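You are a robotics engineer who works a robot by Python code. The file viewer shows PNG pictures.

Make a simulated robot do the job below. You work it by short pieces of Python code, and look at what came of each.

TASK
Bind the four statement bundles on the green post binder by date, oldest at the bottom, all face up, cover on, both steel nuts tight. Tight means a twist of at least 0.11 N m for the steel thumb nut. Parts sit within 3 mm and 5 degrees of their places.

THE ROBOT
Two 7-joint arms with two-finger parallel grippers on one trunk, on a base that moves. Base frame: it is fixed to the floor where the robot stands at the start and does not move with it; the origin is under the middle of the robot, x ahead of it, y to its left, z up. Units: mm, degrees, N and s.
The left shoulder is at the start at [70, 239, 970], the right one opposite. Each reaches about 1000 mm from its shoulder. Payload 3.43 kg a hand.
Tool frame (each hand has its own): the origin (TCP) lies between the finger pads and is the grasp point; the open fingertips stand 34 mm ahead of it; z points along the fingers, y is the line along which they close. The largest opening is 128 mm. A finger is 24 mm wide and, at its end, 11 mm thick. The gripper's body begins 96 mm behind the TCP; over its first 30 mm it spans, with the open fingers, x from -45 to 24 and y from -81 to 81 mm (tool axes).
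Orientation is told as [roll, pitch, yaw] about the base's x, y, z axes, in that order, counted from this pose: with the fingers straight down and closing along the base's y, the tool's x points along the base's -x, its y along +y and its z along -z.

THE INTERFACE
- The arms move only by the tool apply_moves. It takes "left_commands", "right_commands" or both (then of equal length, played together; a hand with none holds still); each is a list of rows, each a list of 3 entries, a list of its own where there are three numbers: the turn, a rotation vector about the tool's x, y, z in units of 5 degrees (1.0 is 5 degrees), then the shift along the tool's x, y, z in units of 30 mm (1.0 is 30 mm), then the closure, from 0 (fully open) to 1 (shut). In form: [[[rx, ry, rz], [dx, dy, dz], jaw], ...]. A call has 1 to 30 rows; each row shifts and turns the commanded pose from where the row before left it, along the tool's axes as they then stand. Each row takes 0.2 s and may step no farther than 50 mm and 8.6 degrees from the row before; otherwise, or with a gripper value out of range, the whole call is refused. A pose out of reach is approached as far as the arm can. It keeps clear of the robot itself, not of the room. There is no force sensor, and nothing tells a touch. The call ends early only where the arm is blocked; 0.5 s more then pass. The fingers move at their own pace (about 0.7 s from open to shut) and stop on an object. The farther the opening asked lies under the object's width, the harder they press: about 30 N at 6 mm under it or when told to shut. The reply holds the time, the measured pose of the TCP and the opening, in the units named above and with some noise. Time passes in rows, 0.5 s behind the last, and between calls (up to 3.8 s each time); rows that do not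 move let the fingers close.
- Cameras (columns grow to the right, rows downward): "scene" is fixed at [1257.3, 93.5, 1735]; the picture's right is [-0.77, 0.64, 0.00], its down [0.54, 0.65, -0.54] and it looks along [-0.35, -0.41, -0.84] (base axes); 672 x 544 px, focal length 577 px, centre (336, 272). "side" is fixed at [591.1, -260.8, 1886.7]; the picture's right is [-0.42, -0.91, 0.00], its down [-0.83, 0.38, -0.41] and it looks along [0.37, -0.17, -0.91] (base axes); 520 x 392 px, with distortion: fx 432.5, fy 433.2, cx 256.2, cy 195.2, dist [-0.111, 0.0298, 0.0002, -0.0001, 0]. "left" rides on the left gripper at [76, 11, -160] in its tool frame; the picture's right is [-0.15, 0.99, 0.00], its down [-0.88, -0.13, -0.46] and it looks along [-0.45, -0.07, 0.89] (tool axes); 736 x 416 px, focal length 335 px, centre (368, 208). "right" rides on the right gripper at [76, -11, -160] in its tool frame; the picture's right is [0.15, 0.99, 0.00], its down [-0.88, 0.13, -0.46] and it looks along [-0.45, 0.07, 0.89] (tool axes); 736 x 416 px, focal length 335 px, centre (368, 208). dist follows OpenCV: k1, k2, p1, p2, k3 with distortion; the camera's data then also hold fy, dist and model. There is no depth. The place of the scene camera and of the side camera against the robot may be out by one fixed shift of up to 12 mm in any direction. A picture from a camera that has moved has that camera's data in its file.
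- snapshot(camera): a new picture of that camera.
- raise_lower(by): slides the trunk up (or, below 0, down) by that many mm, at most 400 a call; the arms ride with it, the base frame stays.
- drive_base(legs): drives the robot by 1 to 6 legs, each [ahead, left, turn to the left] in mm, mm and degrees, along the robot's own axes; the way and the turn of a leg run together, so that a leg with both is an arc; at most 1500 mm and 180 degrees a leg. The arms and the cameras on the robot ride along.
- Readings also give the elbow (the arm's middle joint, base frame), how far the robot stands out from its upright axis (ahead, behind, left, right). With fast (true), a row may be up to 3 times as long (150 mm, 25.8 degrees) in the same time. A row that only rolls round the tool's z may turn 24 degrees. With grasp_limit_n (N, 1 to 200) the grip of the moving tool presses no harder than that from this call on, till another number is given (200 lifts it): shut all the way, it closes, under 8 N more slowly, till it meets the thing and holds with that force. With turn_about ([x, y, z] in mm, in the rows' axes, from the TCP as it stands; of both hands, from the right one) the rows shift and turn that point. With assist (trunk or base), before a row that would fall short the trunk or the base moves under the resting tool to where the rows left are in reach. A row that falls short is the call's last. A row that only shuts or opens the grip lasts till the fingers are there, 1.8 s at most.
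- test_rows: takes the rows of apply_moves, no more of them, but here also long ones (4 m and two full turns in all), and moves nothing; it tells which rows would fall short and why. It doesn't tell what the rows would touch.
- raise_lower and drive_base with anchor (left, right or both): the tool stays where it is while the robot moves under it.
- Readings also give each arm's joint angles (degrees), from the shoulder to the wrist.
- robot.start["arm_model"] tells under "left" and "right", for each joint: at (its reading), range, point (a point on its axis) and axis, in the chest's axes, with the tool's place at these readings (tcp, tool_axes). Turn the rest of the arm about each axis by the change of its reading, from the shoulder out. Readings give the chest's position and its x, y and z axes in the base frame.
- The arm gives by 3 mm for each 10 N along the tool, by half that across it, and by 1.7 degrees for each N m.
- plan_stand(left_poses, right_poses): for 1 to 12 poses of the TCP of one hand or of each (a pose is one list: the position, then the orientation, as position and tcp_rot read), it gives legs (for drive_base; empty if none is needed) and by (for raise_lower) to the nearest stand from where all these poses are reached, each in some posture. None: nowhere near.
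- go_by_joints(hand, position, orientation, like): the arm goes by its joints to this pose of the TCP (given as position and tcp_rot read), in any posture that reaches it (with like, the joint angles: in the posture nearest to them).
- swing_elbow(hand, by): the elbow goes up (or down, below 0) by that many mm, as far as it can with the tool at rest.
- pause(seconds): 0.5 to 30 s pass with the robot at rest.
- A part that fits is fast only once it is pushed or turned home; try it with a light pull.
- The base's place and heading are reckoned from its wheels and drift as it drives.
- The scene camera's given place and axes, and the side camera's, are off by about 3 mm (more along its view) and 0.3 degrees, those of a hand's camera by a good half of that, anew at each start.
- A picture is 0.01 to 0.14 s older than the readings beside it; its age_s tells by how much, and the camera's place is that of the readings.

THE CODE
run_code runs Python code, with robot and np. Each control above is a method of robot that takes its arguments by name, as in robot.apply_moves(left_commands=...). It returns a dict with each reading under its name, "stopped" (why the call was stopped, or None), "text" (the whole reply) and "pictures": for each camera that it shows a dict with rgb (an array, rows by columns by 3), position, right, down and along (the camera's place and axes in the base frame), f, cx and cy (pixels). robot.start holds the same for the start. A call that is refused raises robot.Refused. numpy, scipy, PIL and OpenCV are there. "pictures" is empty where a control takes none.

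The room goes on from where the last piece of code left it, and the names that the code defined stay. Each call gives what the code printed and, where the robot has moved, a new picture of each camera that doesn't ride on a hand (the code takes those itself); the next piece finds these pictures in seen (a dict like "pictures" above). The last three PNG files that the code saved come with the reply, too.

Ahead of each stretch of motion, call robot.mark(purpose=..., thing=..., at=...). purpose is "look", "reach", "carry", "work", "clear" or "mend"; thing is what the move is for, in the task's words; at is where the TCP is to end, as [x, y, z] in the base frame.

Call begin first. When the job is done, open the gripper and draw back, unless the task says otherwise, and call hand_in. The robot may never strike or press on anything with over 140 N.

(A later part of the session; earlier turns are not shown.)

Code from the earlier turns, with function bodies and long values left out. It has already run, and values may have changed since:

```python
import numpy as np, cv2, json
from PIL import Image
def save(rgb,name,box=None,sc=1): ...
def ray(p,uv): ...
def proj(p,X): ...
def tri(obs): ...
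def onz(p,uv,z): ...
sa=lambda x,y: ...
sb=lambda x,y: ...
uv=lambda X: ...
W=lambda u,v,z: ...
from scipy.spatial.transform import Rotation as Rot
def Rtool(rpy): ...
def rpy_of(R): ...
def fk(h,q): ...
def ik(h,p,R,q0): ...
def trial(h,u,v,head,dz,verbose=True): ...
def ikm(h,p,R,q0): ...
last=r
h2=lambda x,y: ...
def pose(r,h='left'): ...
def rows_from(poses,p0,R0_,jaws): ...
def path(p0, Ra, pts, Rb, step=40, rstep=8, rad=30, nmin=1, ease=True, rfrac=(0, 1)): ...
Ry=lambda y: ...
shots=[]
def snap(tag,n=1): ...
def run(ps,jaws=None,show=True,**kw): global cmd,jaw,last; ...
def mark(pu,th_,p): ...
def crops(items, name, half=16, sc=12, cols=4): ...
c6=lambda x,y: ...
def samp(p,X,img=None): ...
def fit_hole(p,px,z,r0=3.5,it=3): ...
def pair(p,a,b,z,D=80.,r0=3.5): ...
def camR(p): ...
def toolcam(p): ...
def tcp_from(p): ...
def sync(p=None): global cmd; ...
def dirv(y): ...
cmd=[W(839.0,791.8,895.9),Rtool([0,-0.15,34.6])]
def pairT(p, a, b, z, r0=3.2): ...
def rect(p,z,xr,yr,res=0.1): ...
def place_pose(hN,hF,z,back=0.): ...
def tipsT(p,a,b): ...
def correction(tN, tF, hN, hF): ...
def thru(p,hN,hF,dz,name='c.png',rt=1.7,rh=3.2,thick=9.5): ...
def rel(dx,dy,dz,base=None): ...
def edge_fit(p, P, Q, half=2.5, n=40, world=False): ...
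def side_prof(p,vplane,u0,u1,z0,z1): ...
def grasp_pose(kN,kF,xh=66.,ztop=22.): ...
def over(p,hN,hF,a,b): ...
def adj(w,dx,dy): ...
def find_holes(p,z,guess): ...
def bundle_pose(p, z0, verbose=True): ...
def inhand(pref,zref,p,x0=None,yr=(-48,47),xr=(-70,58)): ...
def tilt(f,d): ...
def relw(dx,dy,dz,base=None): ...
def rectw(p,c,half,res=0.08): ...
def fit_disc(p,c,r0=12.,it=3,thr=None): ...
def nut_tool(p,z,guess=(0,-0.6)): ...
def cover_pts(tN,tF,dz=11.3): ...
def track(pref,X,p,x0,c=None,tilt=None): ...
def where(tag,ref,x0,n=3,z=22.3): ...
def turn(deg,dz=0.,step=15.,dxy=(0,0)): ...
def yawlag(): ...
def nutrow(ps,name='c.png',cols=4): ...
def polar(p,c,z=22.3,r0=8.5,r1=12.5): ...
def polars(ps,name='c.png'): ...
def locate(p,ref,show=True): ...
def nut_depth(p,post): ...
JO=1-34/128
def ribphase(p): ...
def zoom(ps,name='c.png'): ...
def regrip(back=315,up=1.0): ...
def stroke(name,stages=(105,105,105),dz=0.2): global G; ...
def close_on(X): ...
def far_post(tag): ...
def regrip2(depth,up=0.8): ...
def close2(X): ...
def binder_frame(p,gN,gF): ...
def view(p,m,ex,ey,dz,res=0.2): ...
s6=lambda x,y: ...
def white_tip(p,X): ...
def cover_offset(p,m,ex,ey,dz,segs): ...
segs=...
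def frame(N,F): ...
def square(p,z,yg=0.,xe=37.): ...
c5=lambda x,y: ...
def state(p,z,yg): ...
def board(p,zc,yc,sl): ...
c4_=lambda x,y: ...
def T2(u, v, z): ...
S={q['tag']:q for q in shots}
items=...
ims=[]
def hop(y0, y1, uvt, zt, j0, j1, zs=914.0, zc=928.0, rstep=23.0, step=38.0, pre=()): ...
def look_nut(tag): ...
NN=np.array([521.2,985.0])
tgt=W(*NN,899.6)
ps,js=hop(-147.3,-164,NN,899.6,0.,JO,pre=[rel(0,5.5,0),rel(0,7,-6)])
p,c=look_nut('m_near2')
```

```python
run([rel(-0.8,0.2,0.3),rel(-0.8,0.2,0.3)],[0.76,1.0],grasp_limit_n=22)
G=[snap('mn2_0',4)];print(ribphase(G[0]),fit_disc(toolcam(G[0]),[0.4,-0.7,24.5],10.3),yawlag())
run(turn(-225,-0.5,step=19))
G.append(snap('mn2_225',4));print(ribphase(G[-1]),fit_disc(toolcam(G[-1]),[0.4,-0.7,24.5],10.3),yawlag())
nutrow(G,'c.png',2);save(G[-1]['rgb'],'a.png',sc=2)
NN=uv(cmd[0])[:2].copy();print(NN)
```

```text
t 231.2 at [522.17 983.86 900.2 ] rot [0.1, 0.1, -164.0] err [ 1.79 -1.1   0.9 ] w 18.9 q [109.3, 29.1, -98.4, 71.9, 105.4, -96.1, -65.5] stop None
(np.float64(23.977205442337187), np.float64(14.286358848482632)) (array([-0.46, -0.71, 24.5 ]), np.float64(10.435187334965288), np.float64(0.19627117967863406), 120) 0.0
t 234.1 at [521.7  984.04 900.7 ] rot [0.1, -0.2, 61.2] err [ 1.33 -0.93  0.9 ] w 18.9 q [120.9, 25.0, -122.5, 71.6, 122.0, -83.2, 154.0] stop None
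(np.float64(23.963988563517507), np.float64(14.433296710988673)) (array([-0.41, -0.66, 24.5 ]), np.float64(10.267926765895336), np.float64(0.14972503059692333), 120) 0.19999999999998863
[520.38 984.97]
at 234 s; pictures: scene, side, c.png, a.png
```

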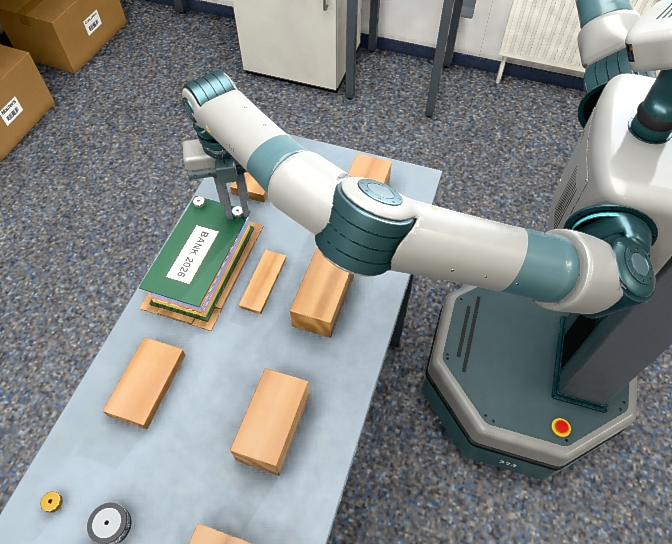

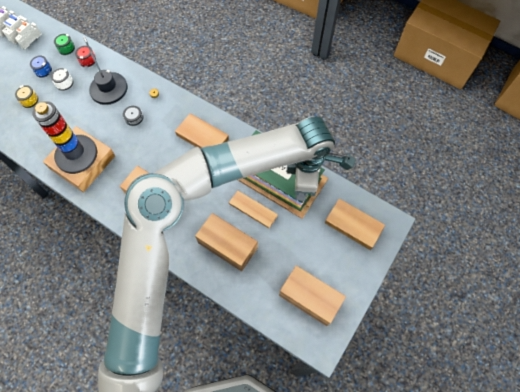

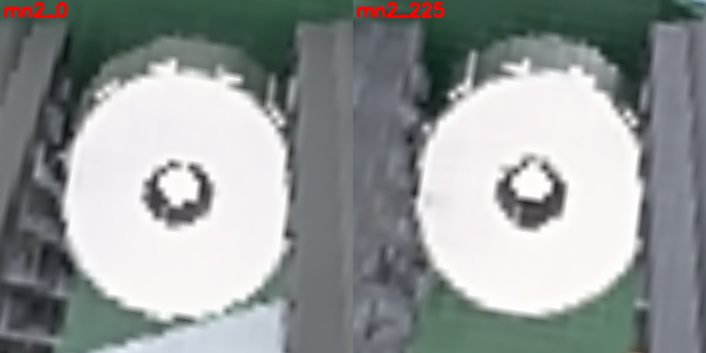

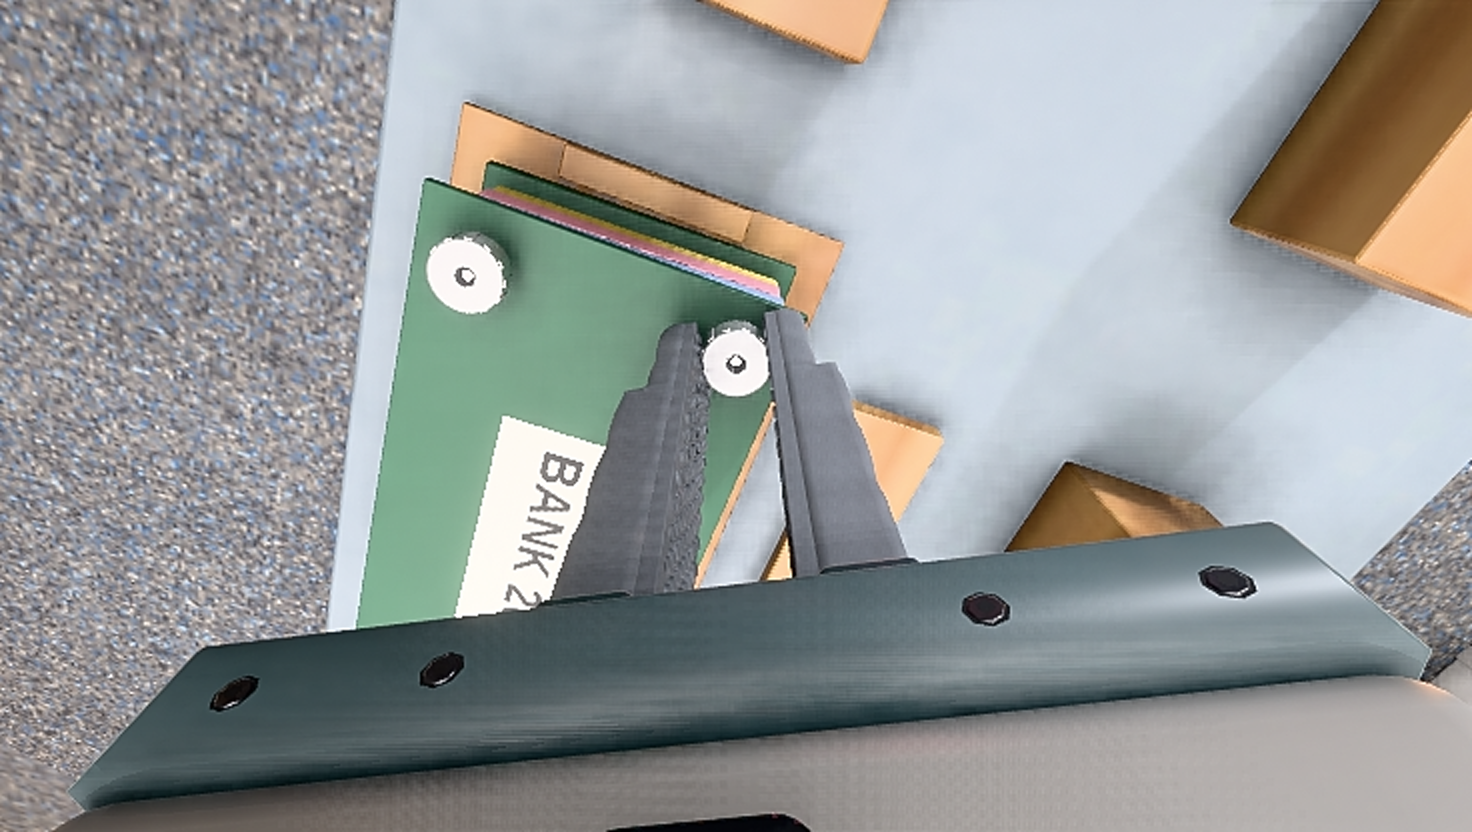

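```python
NF=np.array([522.4,1064.6])
mark('mend','far steel nut (back it off so the cover can be squared)',W(*NF,899))
run([rel(0,0,-0.5)],[JO])
ps,js=hop(61,-132,NF,899.,JO,JO)
for x,j in zip(ps,js): print(uv(x[0]),rpy_of(x[1])[2].round(1),round(j,2))
run(ps,js,fast=True)
p,c=look_nut('m_far2');save(p['rgb'],'a.png',sc=2)
```

```text
t 235.1 at [519.98 984.14 900.  ] rot [0.2, -0.2, 60.9] err [-0.39 -0.83 -0.3 ] w 33.7 q [120.8, 25.0, -122.4, 71.8, 122.0, -83.2, 153.8] stop None
[520.38 984.97 914.  ] 61.0 0.73
[520.38 984.97 919.51] 50.3 0.73
[520.53 990.93 927.37] 28.8 0.73
[ 520.81 1001.9   928.  ] 7.4 0.73
[ 521.09 1012.92  928.  ] -14.1 0.73
[ 521.37 1023.93  928.  ] -35.5 0.73
[ 521.65 1034.95  928.  ] -56.9 0.73
[ 521.93 1045.97  928.  ] -78.4 0.73
[ 522.21 1056.98  927.74] -99.8 0.73
[ 522.4  1064.6   921.51] -121.3 0.73
[ 522.4 1064.6  916. ] -132.0 0.73
[ 522.4 1064.6  903.5] -132.0 0.73
[ 522.4 1064.6  899. ] -132.0 0.73
t 238.3 at [ 523.19 1064.6   899.7 ] rot [0.0, 0.1, -131.8] err [ 0.79 -0.    0.7 ] w 33.7 q [106.7, 16.6, -101.2, 42.5, 105.4, -97.4, -50.4] stop None
nut [-0.03 -0.95 23.74] 10.39 0.15 [ 8.3 15.9]
at 238 s; pictures: scene, side, a.png
```

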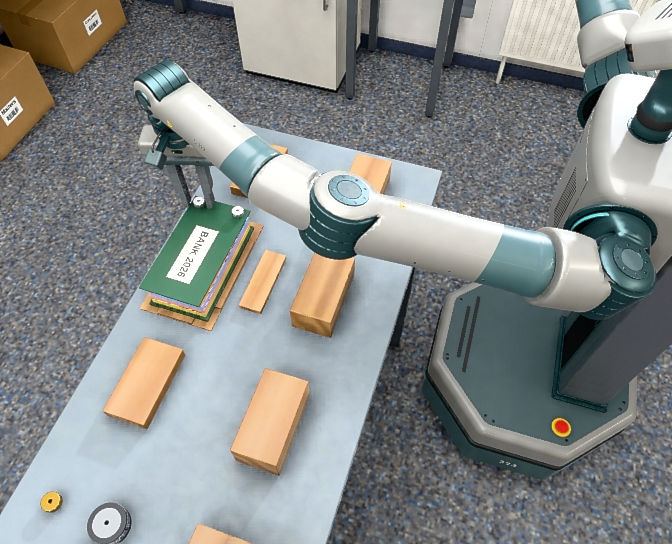

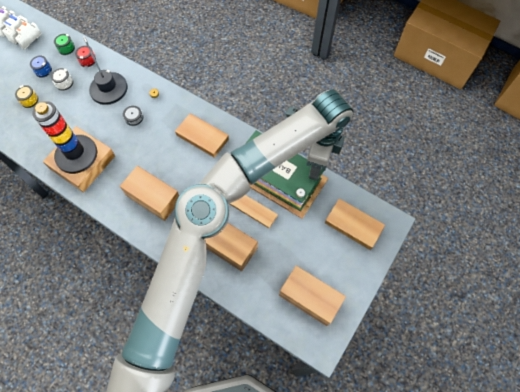

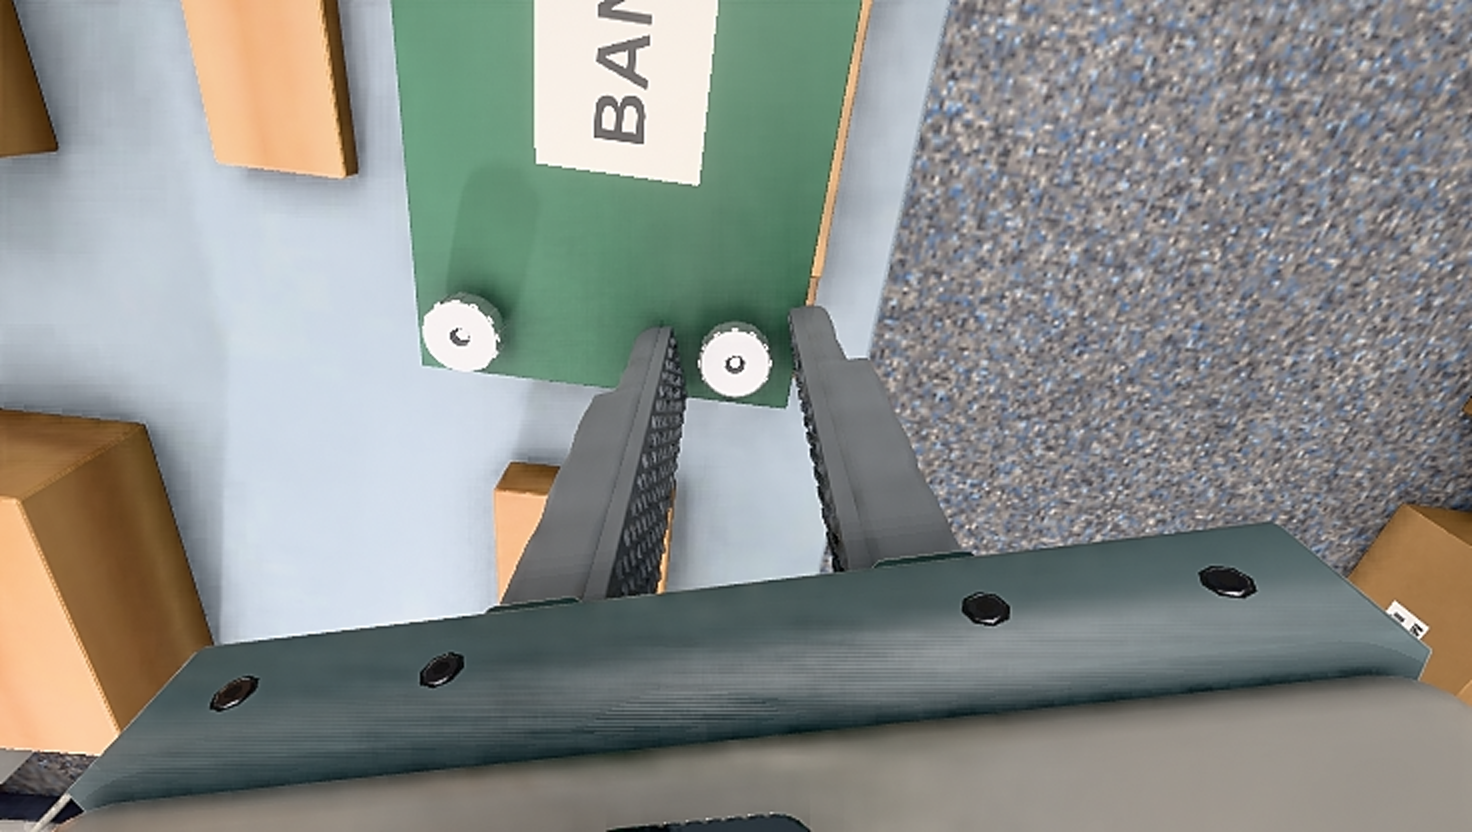

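```python
run([rel(-0.2,-0.2,-0.3),rel(-0.2,-0.2,-0.3)],[0.76,1.0],grasp_limit_n=22)
G=[snap('mf2_0',4)];print(ribphase(G[0]),fit_disc(toolcam(G[0]),[0.4,-0.7,24.5],10.3),yawlag())
run(turn(-210,-0.5,step=19.5))
G.append(snap('mf2_210',4));print(ribphase(G[-1]),fit_disc(toolcam(G[-1]),[0.4,-0.7,24.5],10.3),yawlag())
nutrow(G,'c.png',2);save(G[-1]['rgb'],'a.png',sc=2)
NF=uv(cmd[0])[:2].copy();print(NF)
```

```text
t 239.2 at [ 522.82 1064.25  899.7 ] rot [0.0, 0.2, -131.8] err [ 0.66 -0.21  0.4 ] w 18.6 q [106.7, 16.5, -101.3, 42.4, 105.3, -97.5, -50.3] stop None
(np.float64(8.844716557656936), np.float64(15.718340706822987)) (array([-0.31, -0.83, 24.5 ]), np.float64(10.311287136657608), np.float64(0.19951217913321795), 120) 0.1999999999999602
t 242.0 at [ 524.11 1063.88  900.3 ] rot [-0.1, -0.2, 78.1] err [ 1.96 -0.58  0.5 ] w 18.6 q [111.7, 14.8, -117.6, 42.5, 119.5, -91.6, 157.2] stop None
(np.float64(8.571450589186302), np.float64(19.673800106043668)) (array([-0.56, -0.69, 24.5 ]), np.float64(10.269709668037981), np.float64(0.10187539739510942), 120) 0.0999999999999659
[ 522.15 1064.46]
at 242 s; pictures: scene, side, c.png, a.png
```

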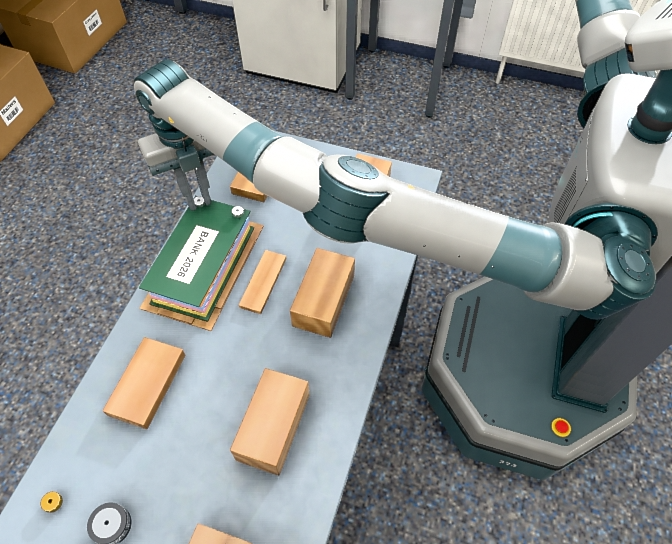

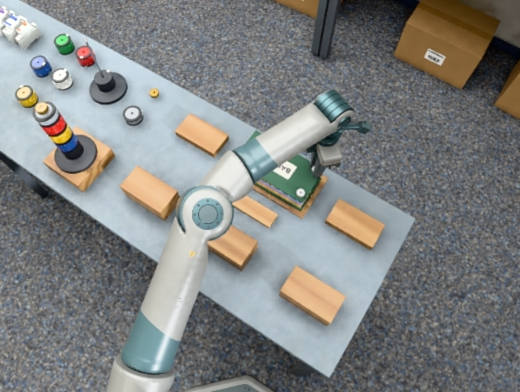

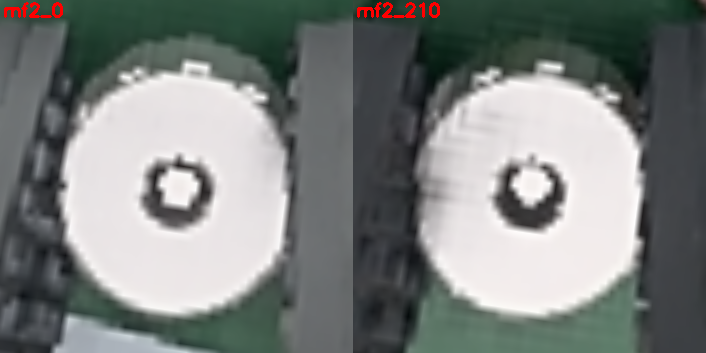

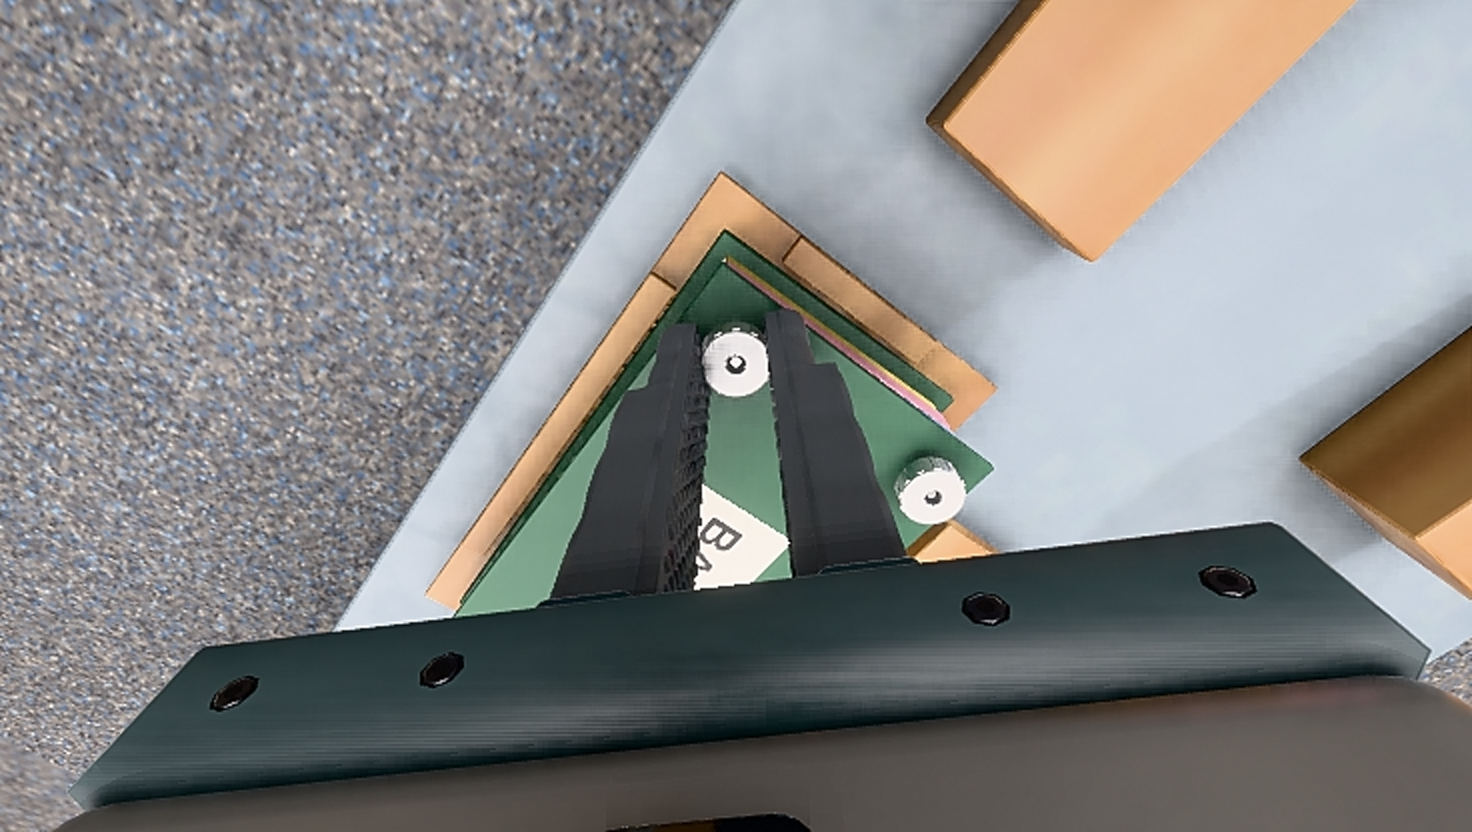

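```python
mark('mend','cover (square it on the stack)',W(688,1017,889))
run([rel(0,0,-0.5)],[JO],grasp_limit_n=200)
ps,js=hop(78,-147.3,(688,1026.3),904.,JO,0.)
for x,j in zip(ps,js): print(uv(x[0]),rpy_of(x[1])[2].round(1),round(j,2))
run(ps,js,fast=True)
p=snap('sq8',6)
z,yc,sl=square(p,last['left_position'][2]-863.3,0.);board(p,z,yc,sl)
save(p['rgb'],'a.png',sc=2)
```

```text
t 242.7 at [ 523.64 1064.06  900.4 ] rot [-0.1, -0.3, 78.2] err [ 1.49 -0.4   0.1 ] w 33.6 q [111.6, 14.7, -117.5, 42.3, 119.5, -91.7, 157.2] stop None
[ 522.15 1064.46  914.  ] 78.0 0.73
[ 522.6  1064.36  923.43] 66.7 0.73
[ 539.54 1060.46  928.  ] 44.2 0.73
[ 558.03 1056.21  928.  ] 21.7 0.6
[ 576.52 1051.95  928.  ] -0.9 0.47
[ 595.  1047.7  928. ] -23.4 0.33
[ 613.49 1043.44  928.  ] -45.9 0.2
[ 631.98 1039.19  928.  ] -68.4 0.07
[ 650.47 1034.94  928.  ] -91.0 0.0
[ 668.96 1030.68  928.  ] -113.5 0.0
[ 686.82 1026.57  925.17] -136.0 0.0
[ 688.  1026.3  916. ] -147.3 0.0
[ 688.  1026.3  904. ] -147.3 0.0
t 245.7 at [ 690.63 1026.36  903.  ] rot [-0.2, 0.0, -147.4] err [ 2.63  0.06 -1.  ] w 128.0 q [109.3, 33.6, -103.4, 51.1, 104.1, -98.0, -74.6] stop None
cover z 39.9 w 117.00 centre y(0) 0.25 slope 0.52 0.56
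   board edges 53.45 -62.40 w 115.9 centre -4.47 | cover centre there 0.57 | end offset 5.04 end x 37.30
at 246 s; pictures: scene, side, a.png
```

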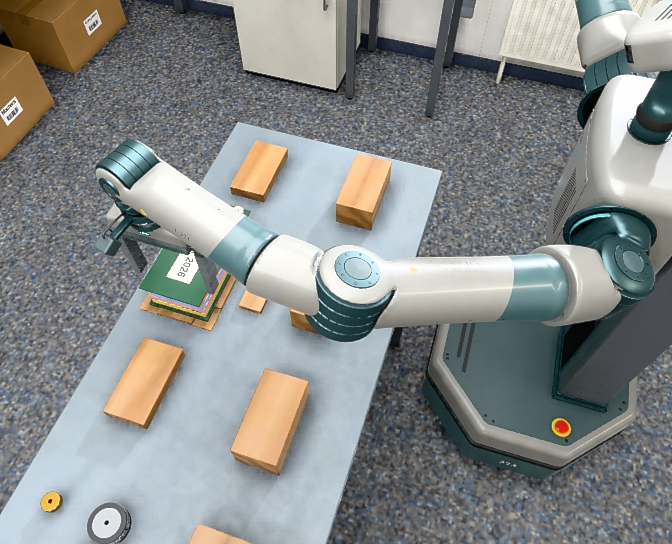

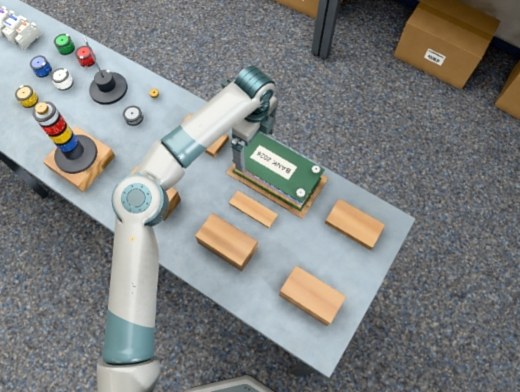

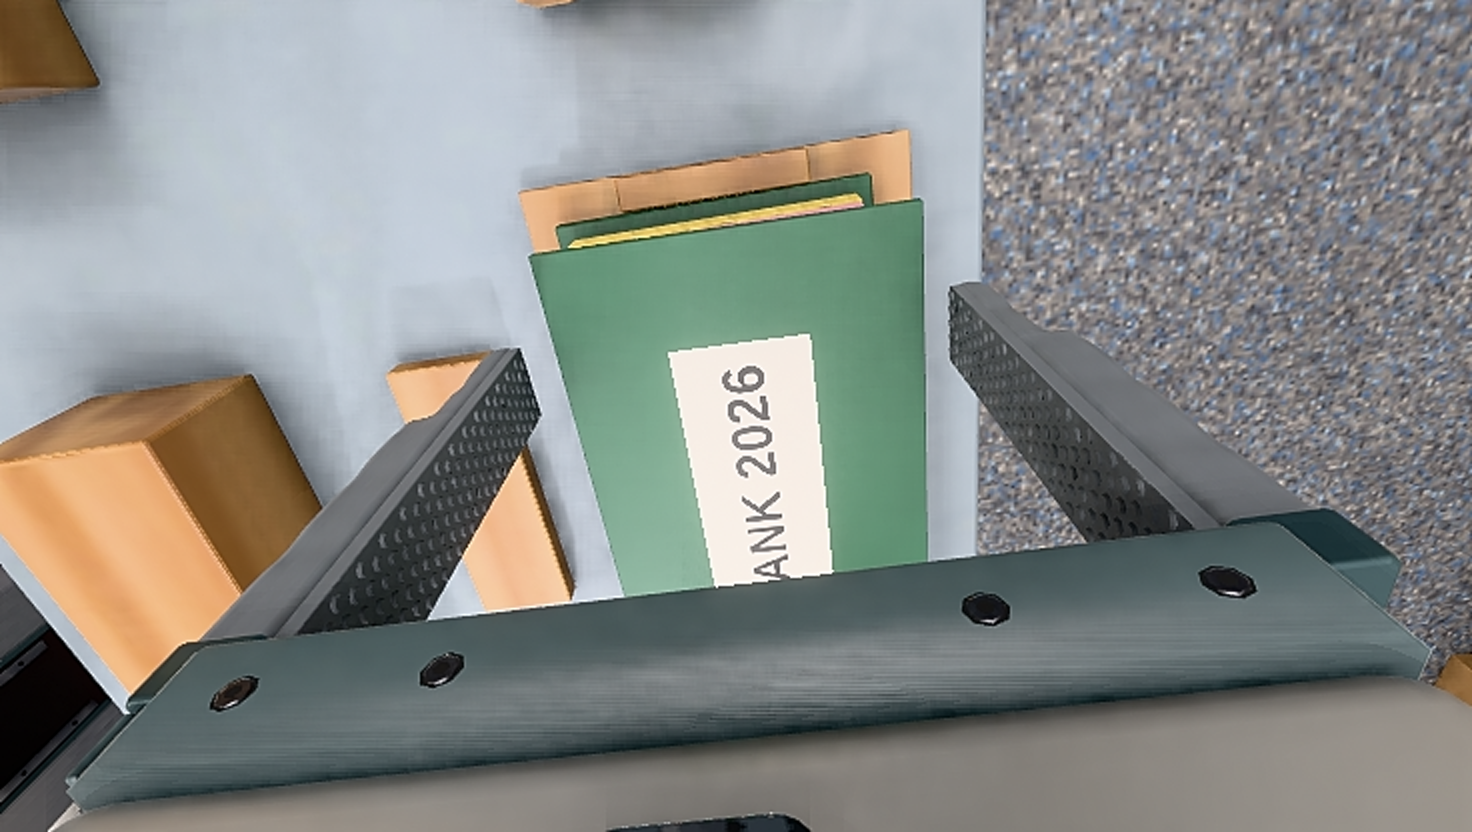

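```python
ps=[rel(0,-0.3,7.5),rel(0,-1.5,13.5),rel(0,-4,14),rel(0,-6,14),rel(0,-7.6,14),rel(0,-8.7,14)]
run(ps)
p=snap('sq9',6)
z,yc,sl=square(p,last['left_position'][2]-863.3,4.5);board(p,z,yc,sl)
save(p['rgb'],'a.png',sc=2)
```

```text
t 247.2 at [ 687.39 1017.45  890.5 ] rot [0.0, -0.2, -147.2] err [-0.55 -0.15  0.5 ] w 128.0 q [108.7, 35.6, -103.0, 55.6, 103.5, -96.7, -72.0] stop None
cover z 26.9 w 117.01 centre y(0) 4.73 slope -0.08 -0.08
   board edges 60.98 -55.12 w 116.1 centre 2.93 | cover centre there 4.68 | end offset 1.75 end x 37.90
at 247 s; pictures: scene, side, a.png
```

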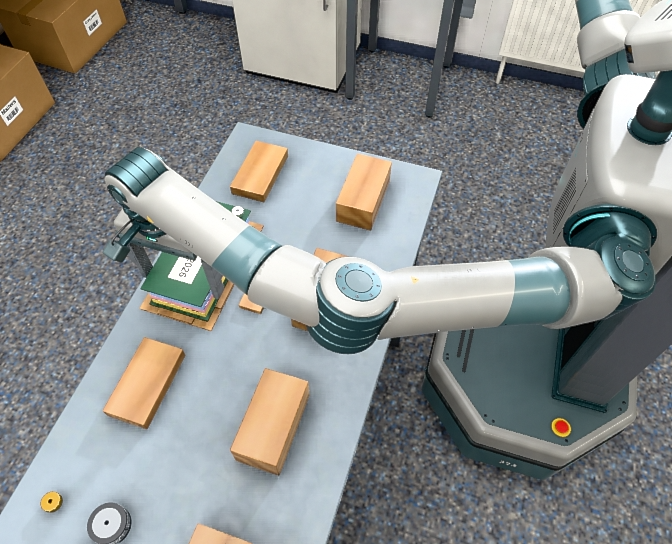

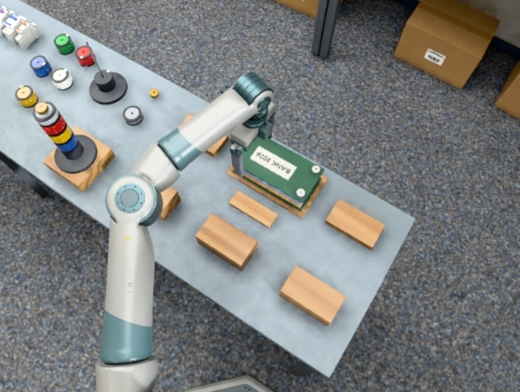

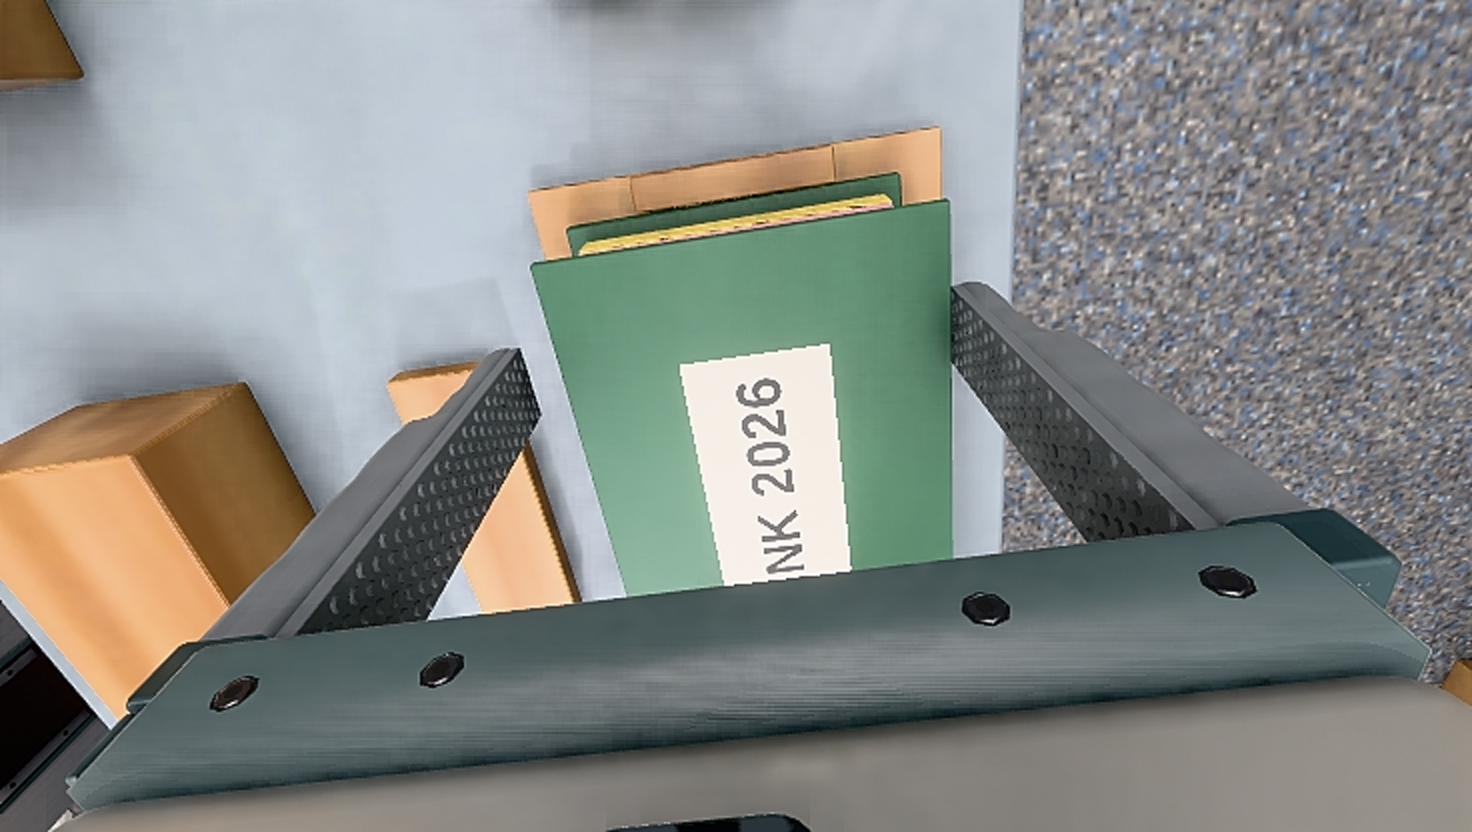

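```python
run([rel(0,-1.4,0)])
p=snap('sq10',6)
z,yc,sl=square(p,last['left_position'][2]-863.3,4.5);board(p,z,yc,sl)
save(p['rgb'],'a.png',sc=2)
```

```text
t 248.3 at [ 691.15 1015.8   889.1 ] rot [0.0, -0.2, -147.2] err [ 3.22 -0.4  -0.9 ] w 128.0 q [108.7, 35.9, -102.9, 56.1, 103.5, -96.8, -71.8] stop None
cover z 26.5 w 117.02 centre y(0) 4.67 slope -0.80 -0.72
   board edges 62.97 -52.73 w 115.7 centre 5.12 | cover centre there 4.22 | end offset -0.90 end x 37.58
at 248 s; pictures: scene, side, a.png
```

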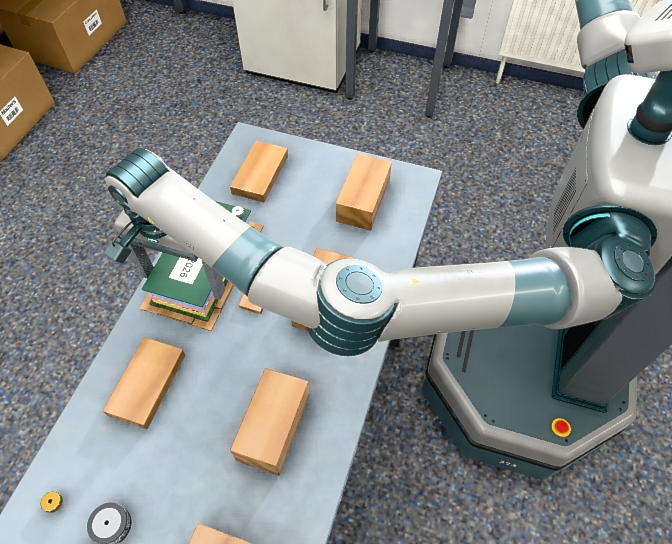

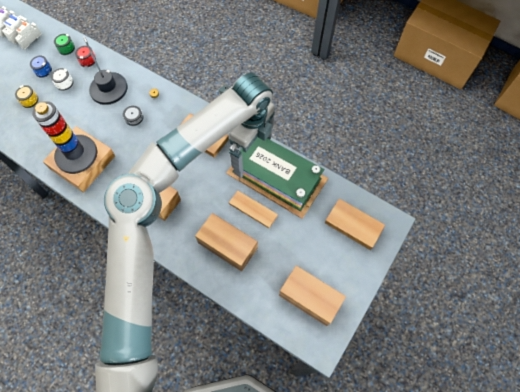

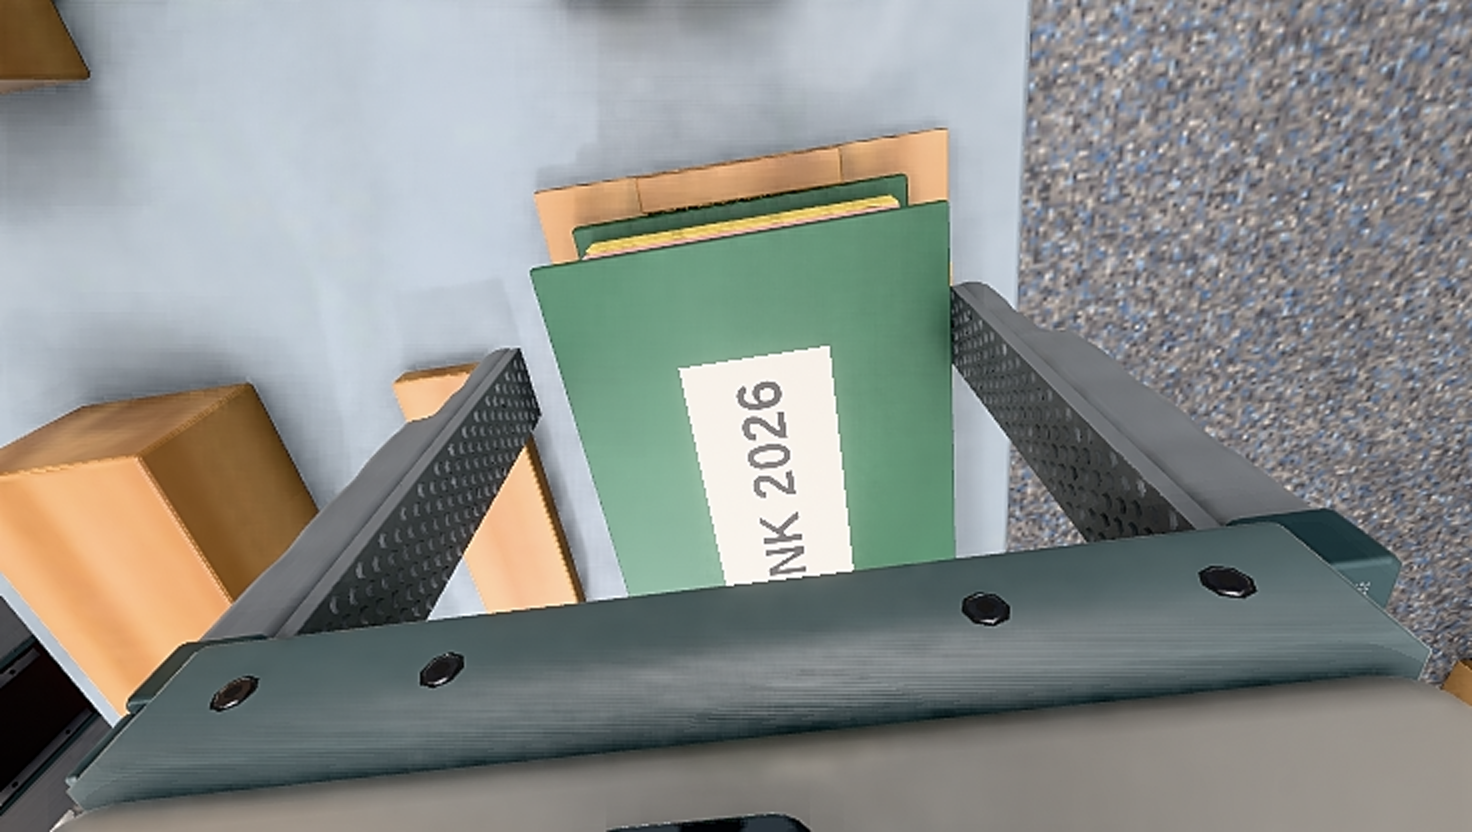

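```python
NN=np.array([520.6,985.0])
mark('reach','near steel nut',W(*NN,899.8))
ps,js=hop(-147.3,61,NN,899.8,0.,JO,pre=[rel(0,3.5,0),rel(0,5.3,-5)])
for x,j in zip(ps,js): print(uv(x[0]),rpy_of(x[1])[2].round(1),round(j,2))
run(ps,js,fast=True)
p,c=look_nut('t_near');save(p['rgb'],'a.png',sc=2)
t=toolcam(p)
m,ex,ey=binder_frame(p,c,onz(t,np.array([466,274])/2.,c[2]));print(m,ex,ey)
try: print(segs)
except Exception as e: print(e)
```

```text
[ 687.95 1019.7   890.  ] -147.3 0.0
[ 687.97 1021.5   895.  ] -147.3 0.0
[ 687.97 1021.5   902.5 ] -147.3 0.0
[ 687.97 1021.5   914.  ] -147.3 0.0
[ 687.5  1021.4   923.48] -136.9 0.0
[ 670.37 1017.66  928.  ] -116.1 0.0
[ 651.73 1013.6   928.  ] -95.2 0.13
[ 633.08 1009.53  928.  ] -74.4 0.27
[ 614.44 1005.46  928.  ] -53.6 0.4
[ 595.79 1001.4   928.  ] -32.7 0.53
[577.14 997.33 928.  ] -11.9 0.67
[558.5  993.27 928.  ] 8.9 0.73
[539.85 989.2  928.  ] 29.8 0.73
[521.83 985.27 925.21] 50.6 0.73
[520.6 985.  916. ] 61.0 0.73
[520.6 985.  904.3] 61.0 0.73
[520.6 985.  899.8] 61.0 0.73
t 252.8 at [520.86 984.81 899.6 ] rot [-0.1, -0.2, 60.9] err [ 0.26 -0.19 -0.2 ] w 34.1 q [121.1, 24.9, -122.7, 71.9, 122.1, -83.0, 153.8] stop None
nut [-1.12 -1.01 24.19] 10.57 0.15 [23.8 13.8]
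[ 17.77 -36.43  23.15] [0.89 0.46 0.  ] [-0.46  0.89  0.  ]
{'lab far': ((-52, -23.5), (-132, -23.5)), 'lab near': ((-52, 21.5), (-132, 21.5)), 'far': ((-15, -59.5), (-190, -59.5)), 'near': ((-25, 57.5), (-190, 57.5))}
at 253 s; pictures: scene, side, a.png
```

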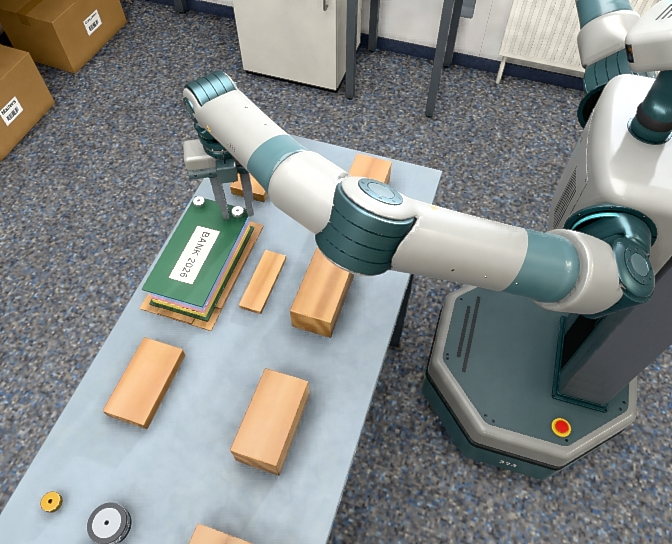

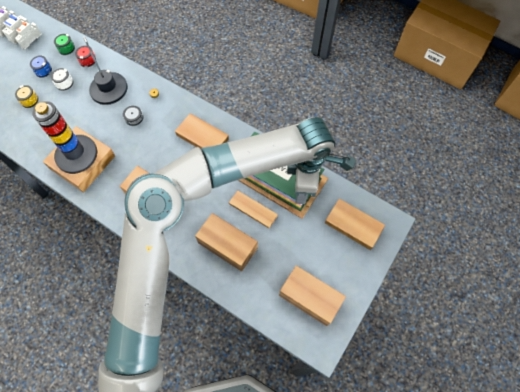

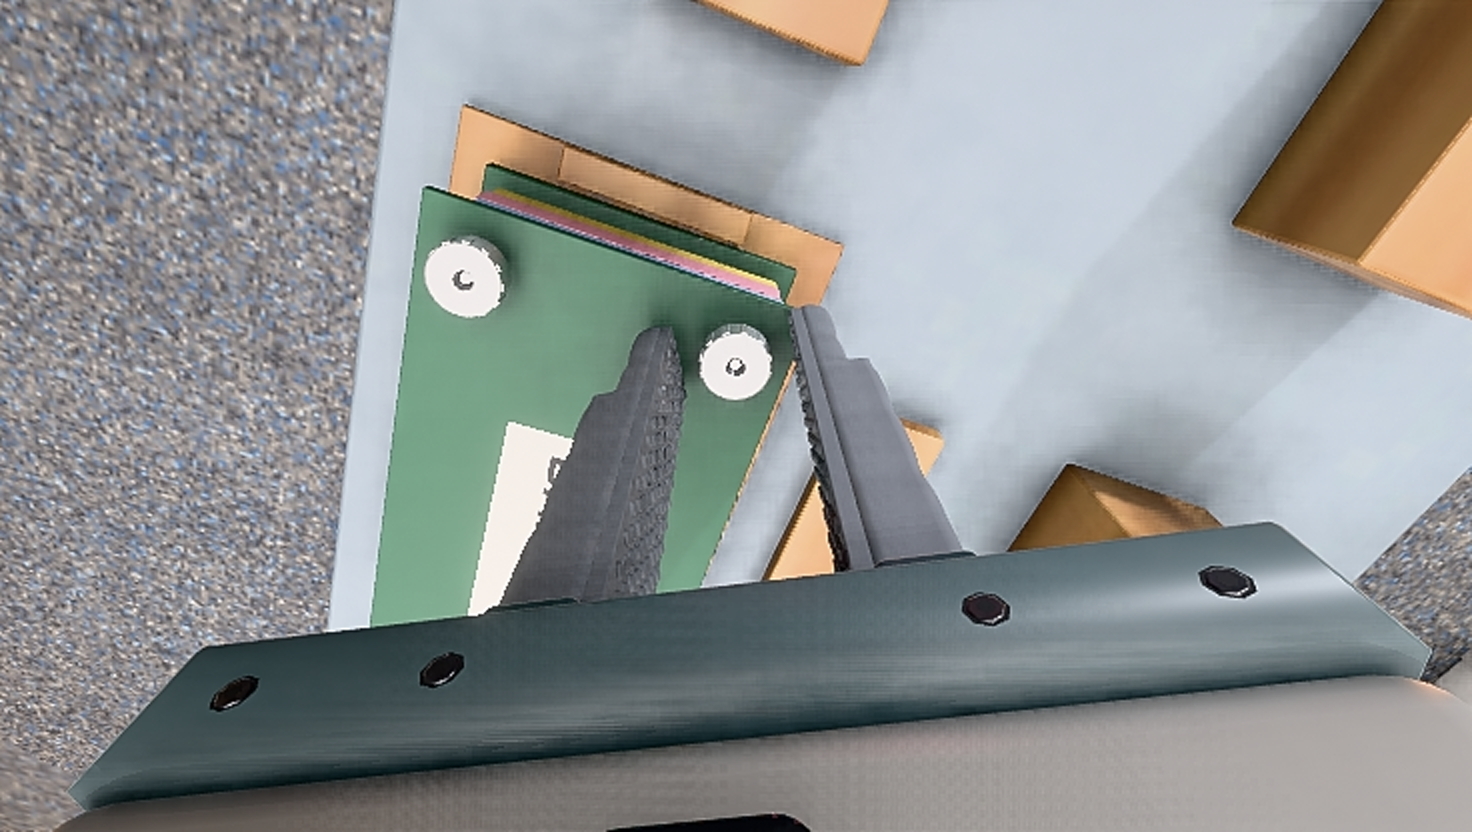

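```python
print(cover_offset(p,m,ex,ey,12.8,segs))
q=S['mn2_225'] if 'mn2_225' in S else [x for x in shots if x['tag']=='mn2_225'][0]
t=toolcam(q);m2,ex2,ey2=binder_frame(q,np.array([-.4,-.7,24.5]),onz(t,np.array([466,274])/2.,24.5))
print('before',cover_offset(q,m2,ex2,ey2,12.8,segs))
E=edge_fit(p,m+[0,0,12.8]+18*ex-50*ey,m+[0,0,12.8]+18*ex+30*ey,half=3,n=40)-m;print('spine edge',np.polyfit(E@ey,E@ex,1))
E=edge_fit(q,m2+[0,0,12.8]+18*ex2-50*ey2,m2+[0,0,12.8]+18*ex2+30*ey2,half=3,n=40)-m2;print('spine edge before',np.polyfit(E@ey2,E@ex2,1))
```

```text
['lab far: -0.16 deg, y(-93) -22.75 (n 48)', 'far: -0.22 deg, y(-93) -58.17 (n 38)']
before ['lab far: 1.25 deg, y(-93) -25.88 (n 50)', 'far: 1.19 deg, y(-93) -61.43 (n 39)']
spine edge [ 0.   19.03]
spine edge before [-0.02 18.83]
at 253 s; pictures: none, as the robot has not moved
```

```python
mark('work','near steel nut (tighten)',cmd[0])
run([rel(-0.8,-0.25,-0.5),rel(-0.8,-0.25,-0.5)],[0.76,1.0],grasp_limit_n=26)
G=[snap('tn0',4)];print(np.round(ribphase(G[0]),1),fit_disc(toolcam(G[0]),[0.4,-0.7,24.5],10.3)[0],yawlag())
a1=turn(264,0.55,step=19);a2=[(a1[-1][0],a1[-1][1]@Rot.from_euler('z',d,degrees=True).as_matrix()) for d in (11,19)]
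run(a1+a2)
G.append(snap('tn283',4));print(np.round(ribphase(G[-1]),1),fit_disc(toolcam(G[-1]),[0.4,-0.7,24.5],10.3)[0],yawlag())
nutrow(G,'c.png',2);save(G[-1]['rgb'],'a.png',sc=2)
```

```text
t 254.0 at [520.98 984.06 899.7 ] rot [0.0, -0.1, 60.9] err [-0.44 -0.78 -0.6 ] w 18.5 q [121.1, 25.1, -122.7, 72.0, 122.1, -83.0, 153.7] stop None
[23.9 13.3] [-0.02 -0.69 24.5 ] -0.09999999999999432
t 257.8 at [520.98 984.06 899.2 ] rot [-0.1, -0.2, 138.1] err [-0.44 -0.78 -0.55] w 18.5 q [106.9, 29.3, -94.2, 71.8, 102.7, -98.4, -122.9] stop None
[21.7 18.2] [-0.25 -0.92 24.5 ] 0.09999999999999432
at 258 s; pictures: scene, side, c.png, a.png
```

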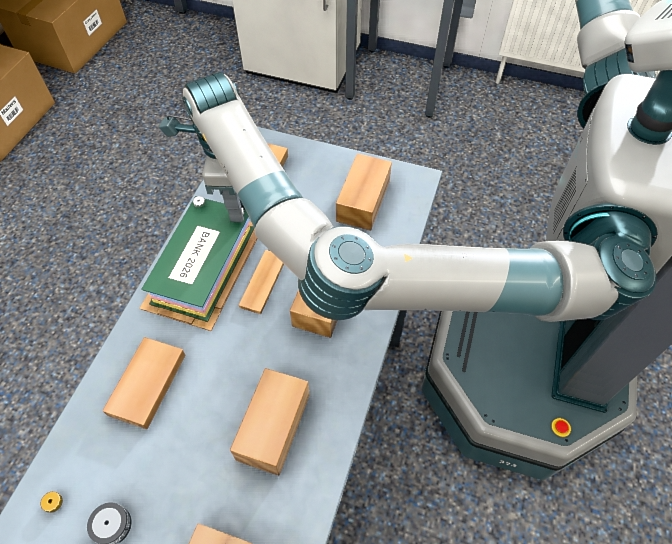

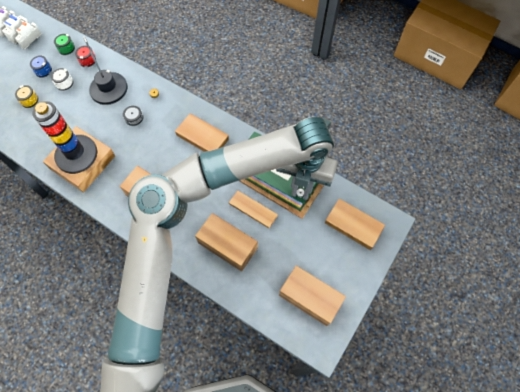

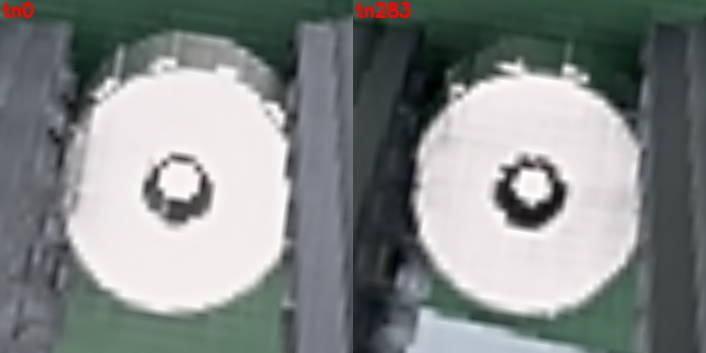

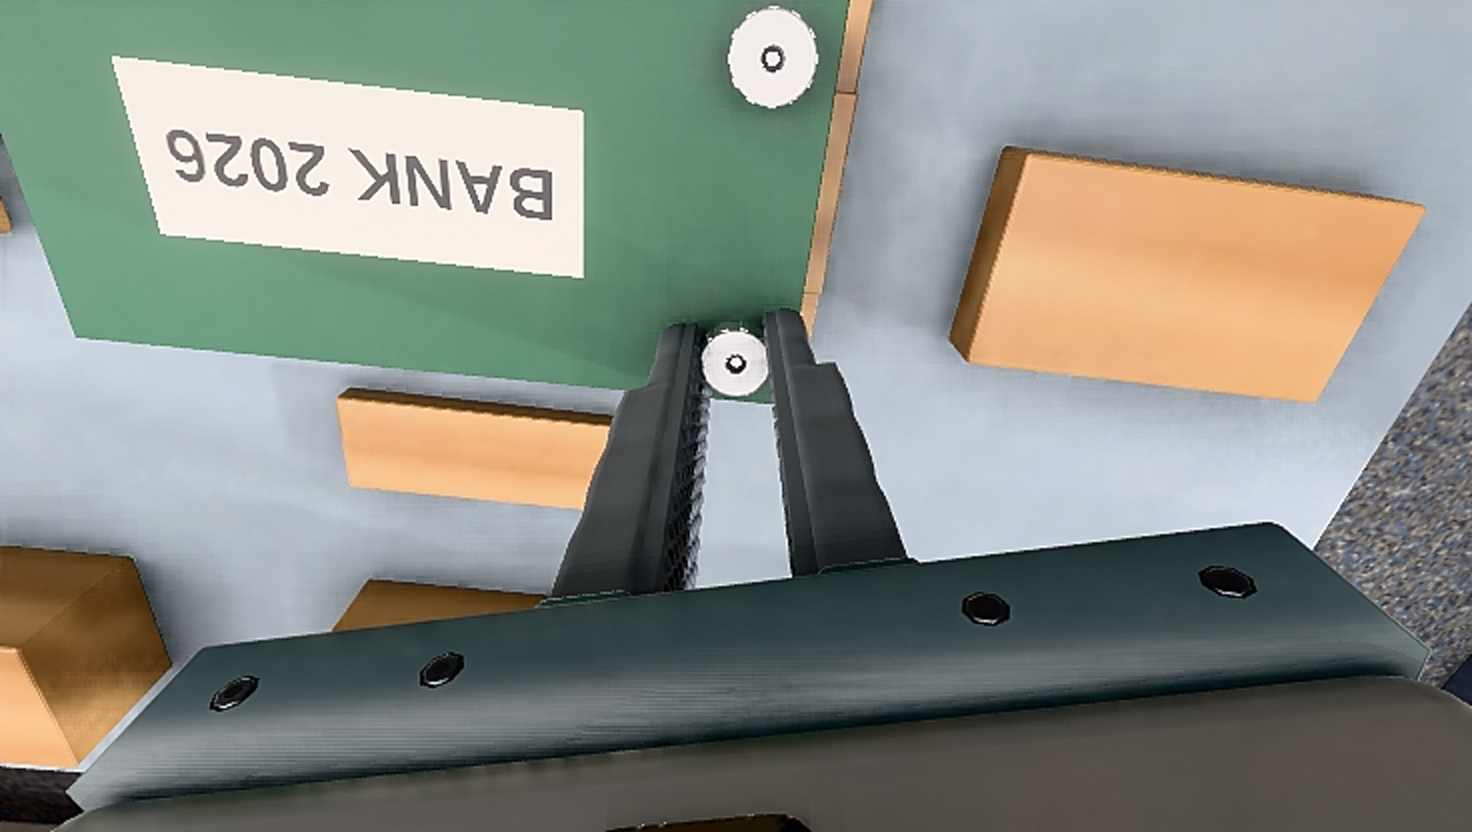

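```python
run(turn(10,0,step=5))
G.append(snap('tn293',4));print(np.round(ribphase(G[-1]),1),fit_disc(toolcam(G[-1]),[0.4,-0.7,24.5],10.3)[0],yawlag(),rpy_of(tcp_from(G[-1])[1]))
nutrow(G,'c.png',3)
```

```text
t 258.6 at [521.01 984.2  899.2 ] rot [0.0, -0.2, 128.6] err [-0.41 -0.64 -0.55] w 18.7 q [106.4, 29.3, -93.2, 71.7, 102.1, -99.0, -132.3] stop None
[20.5 18. ] [-0.39 -0.91 24.5 ] 0.6000000000000227 [ -0.18  -0.28 128.61]
at 259 s; pictures: scene, side, c.png
```

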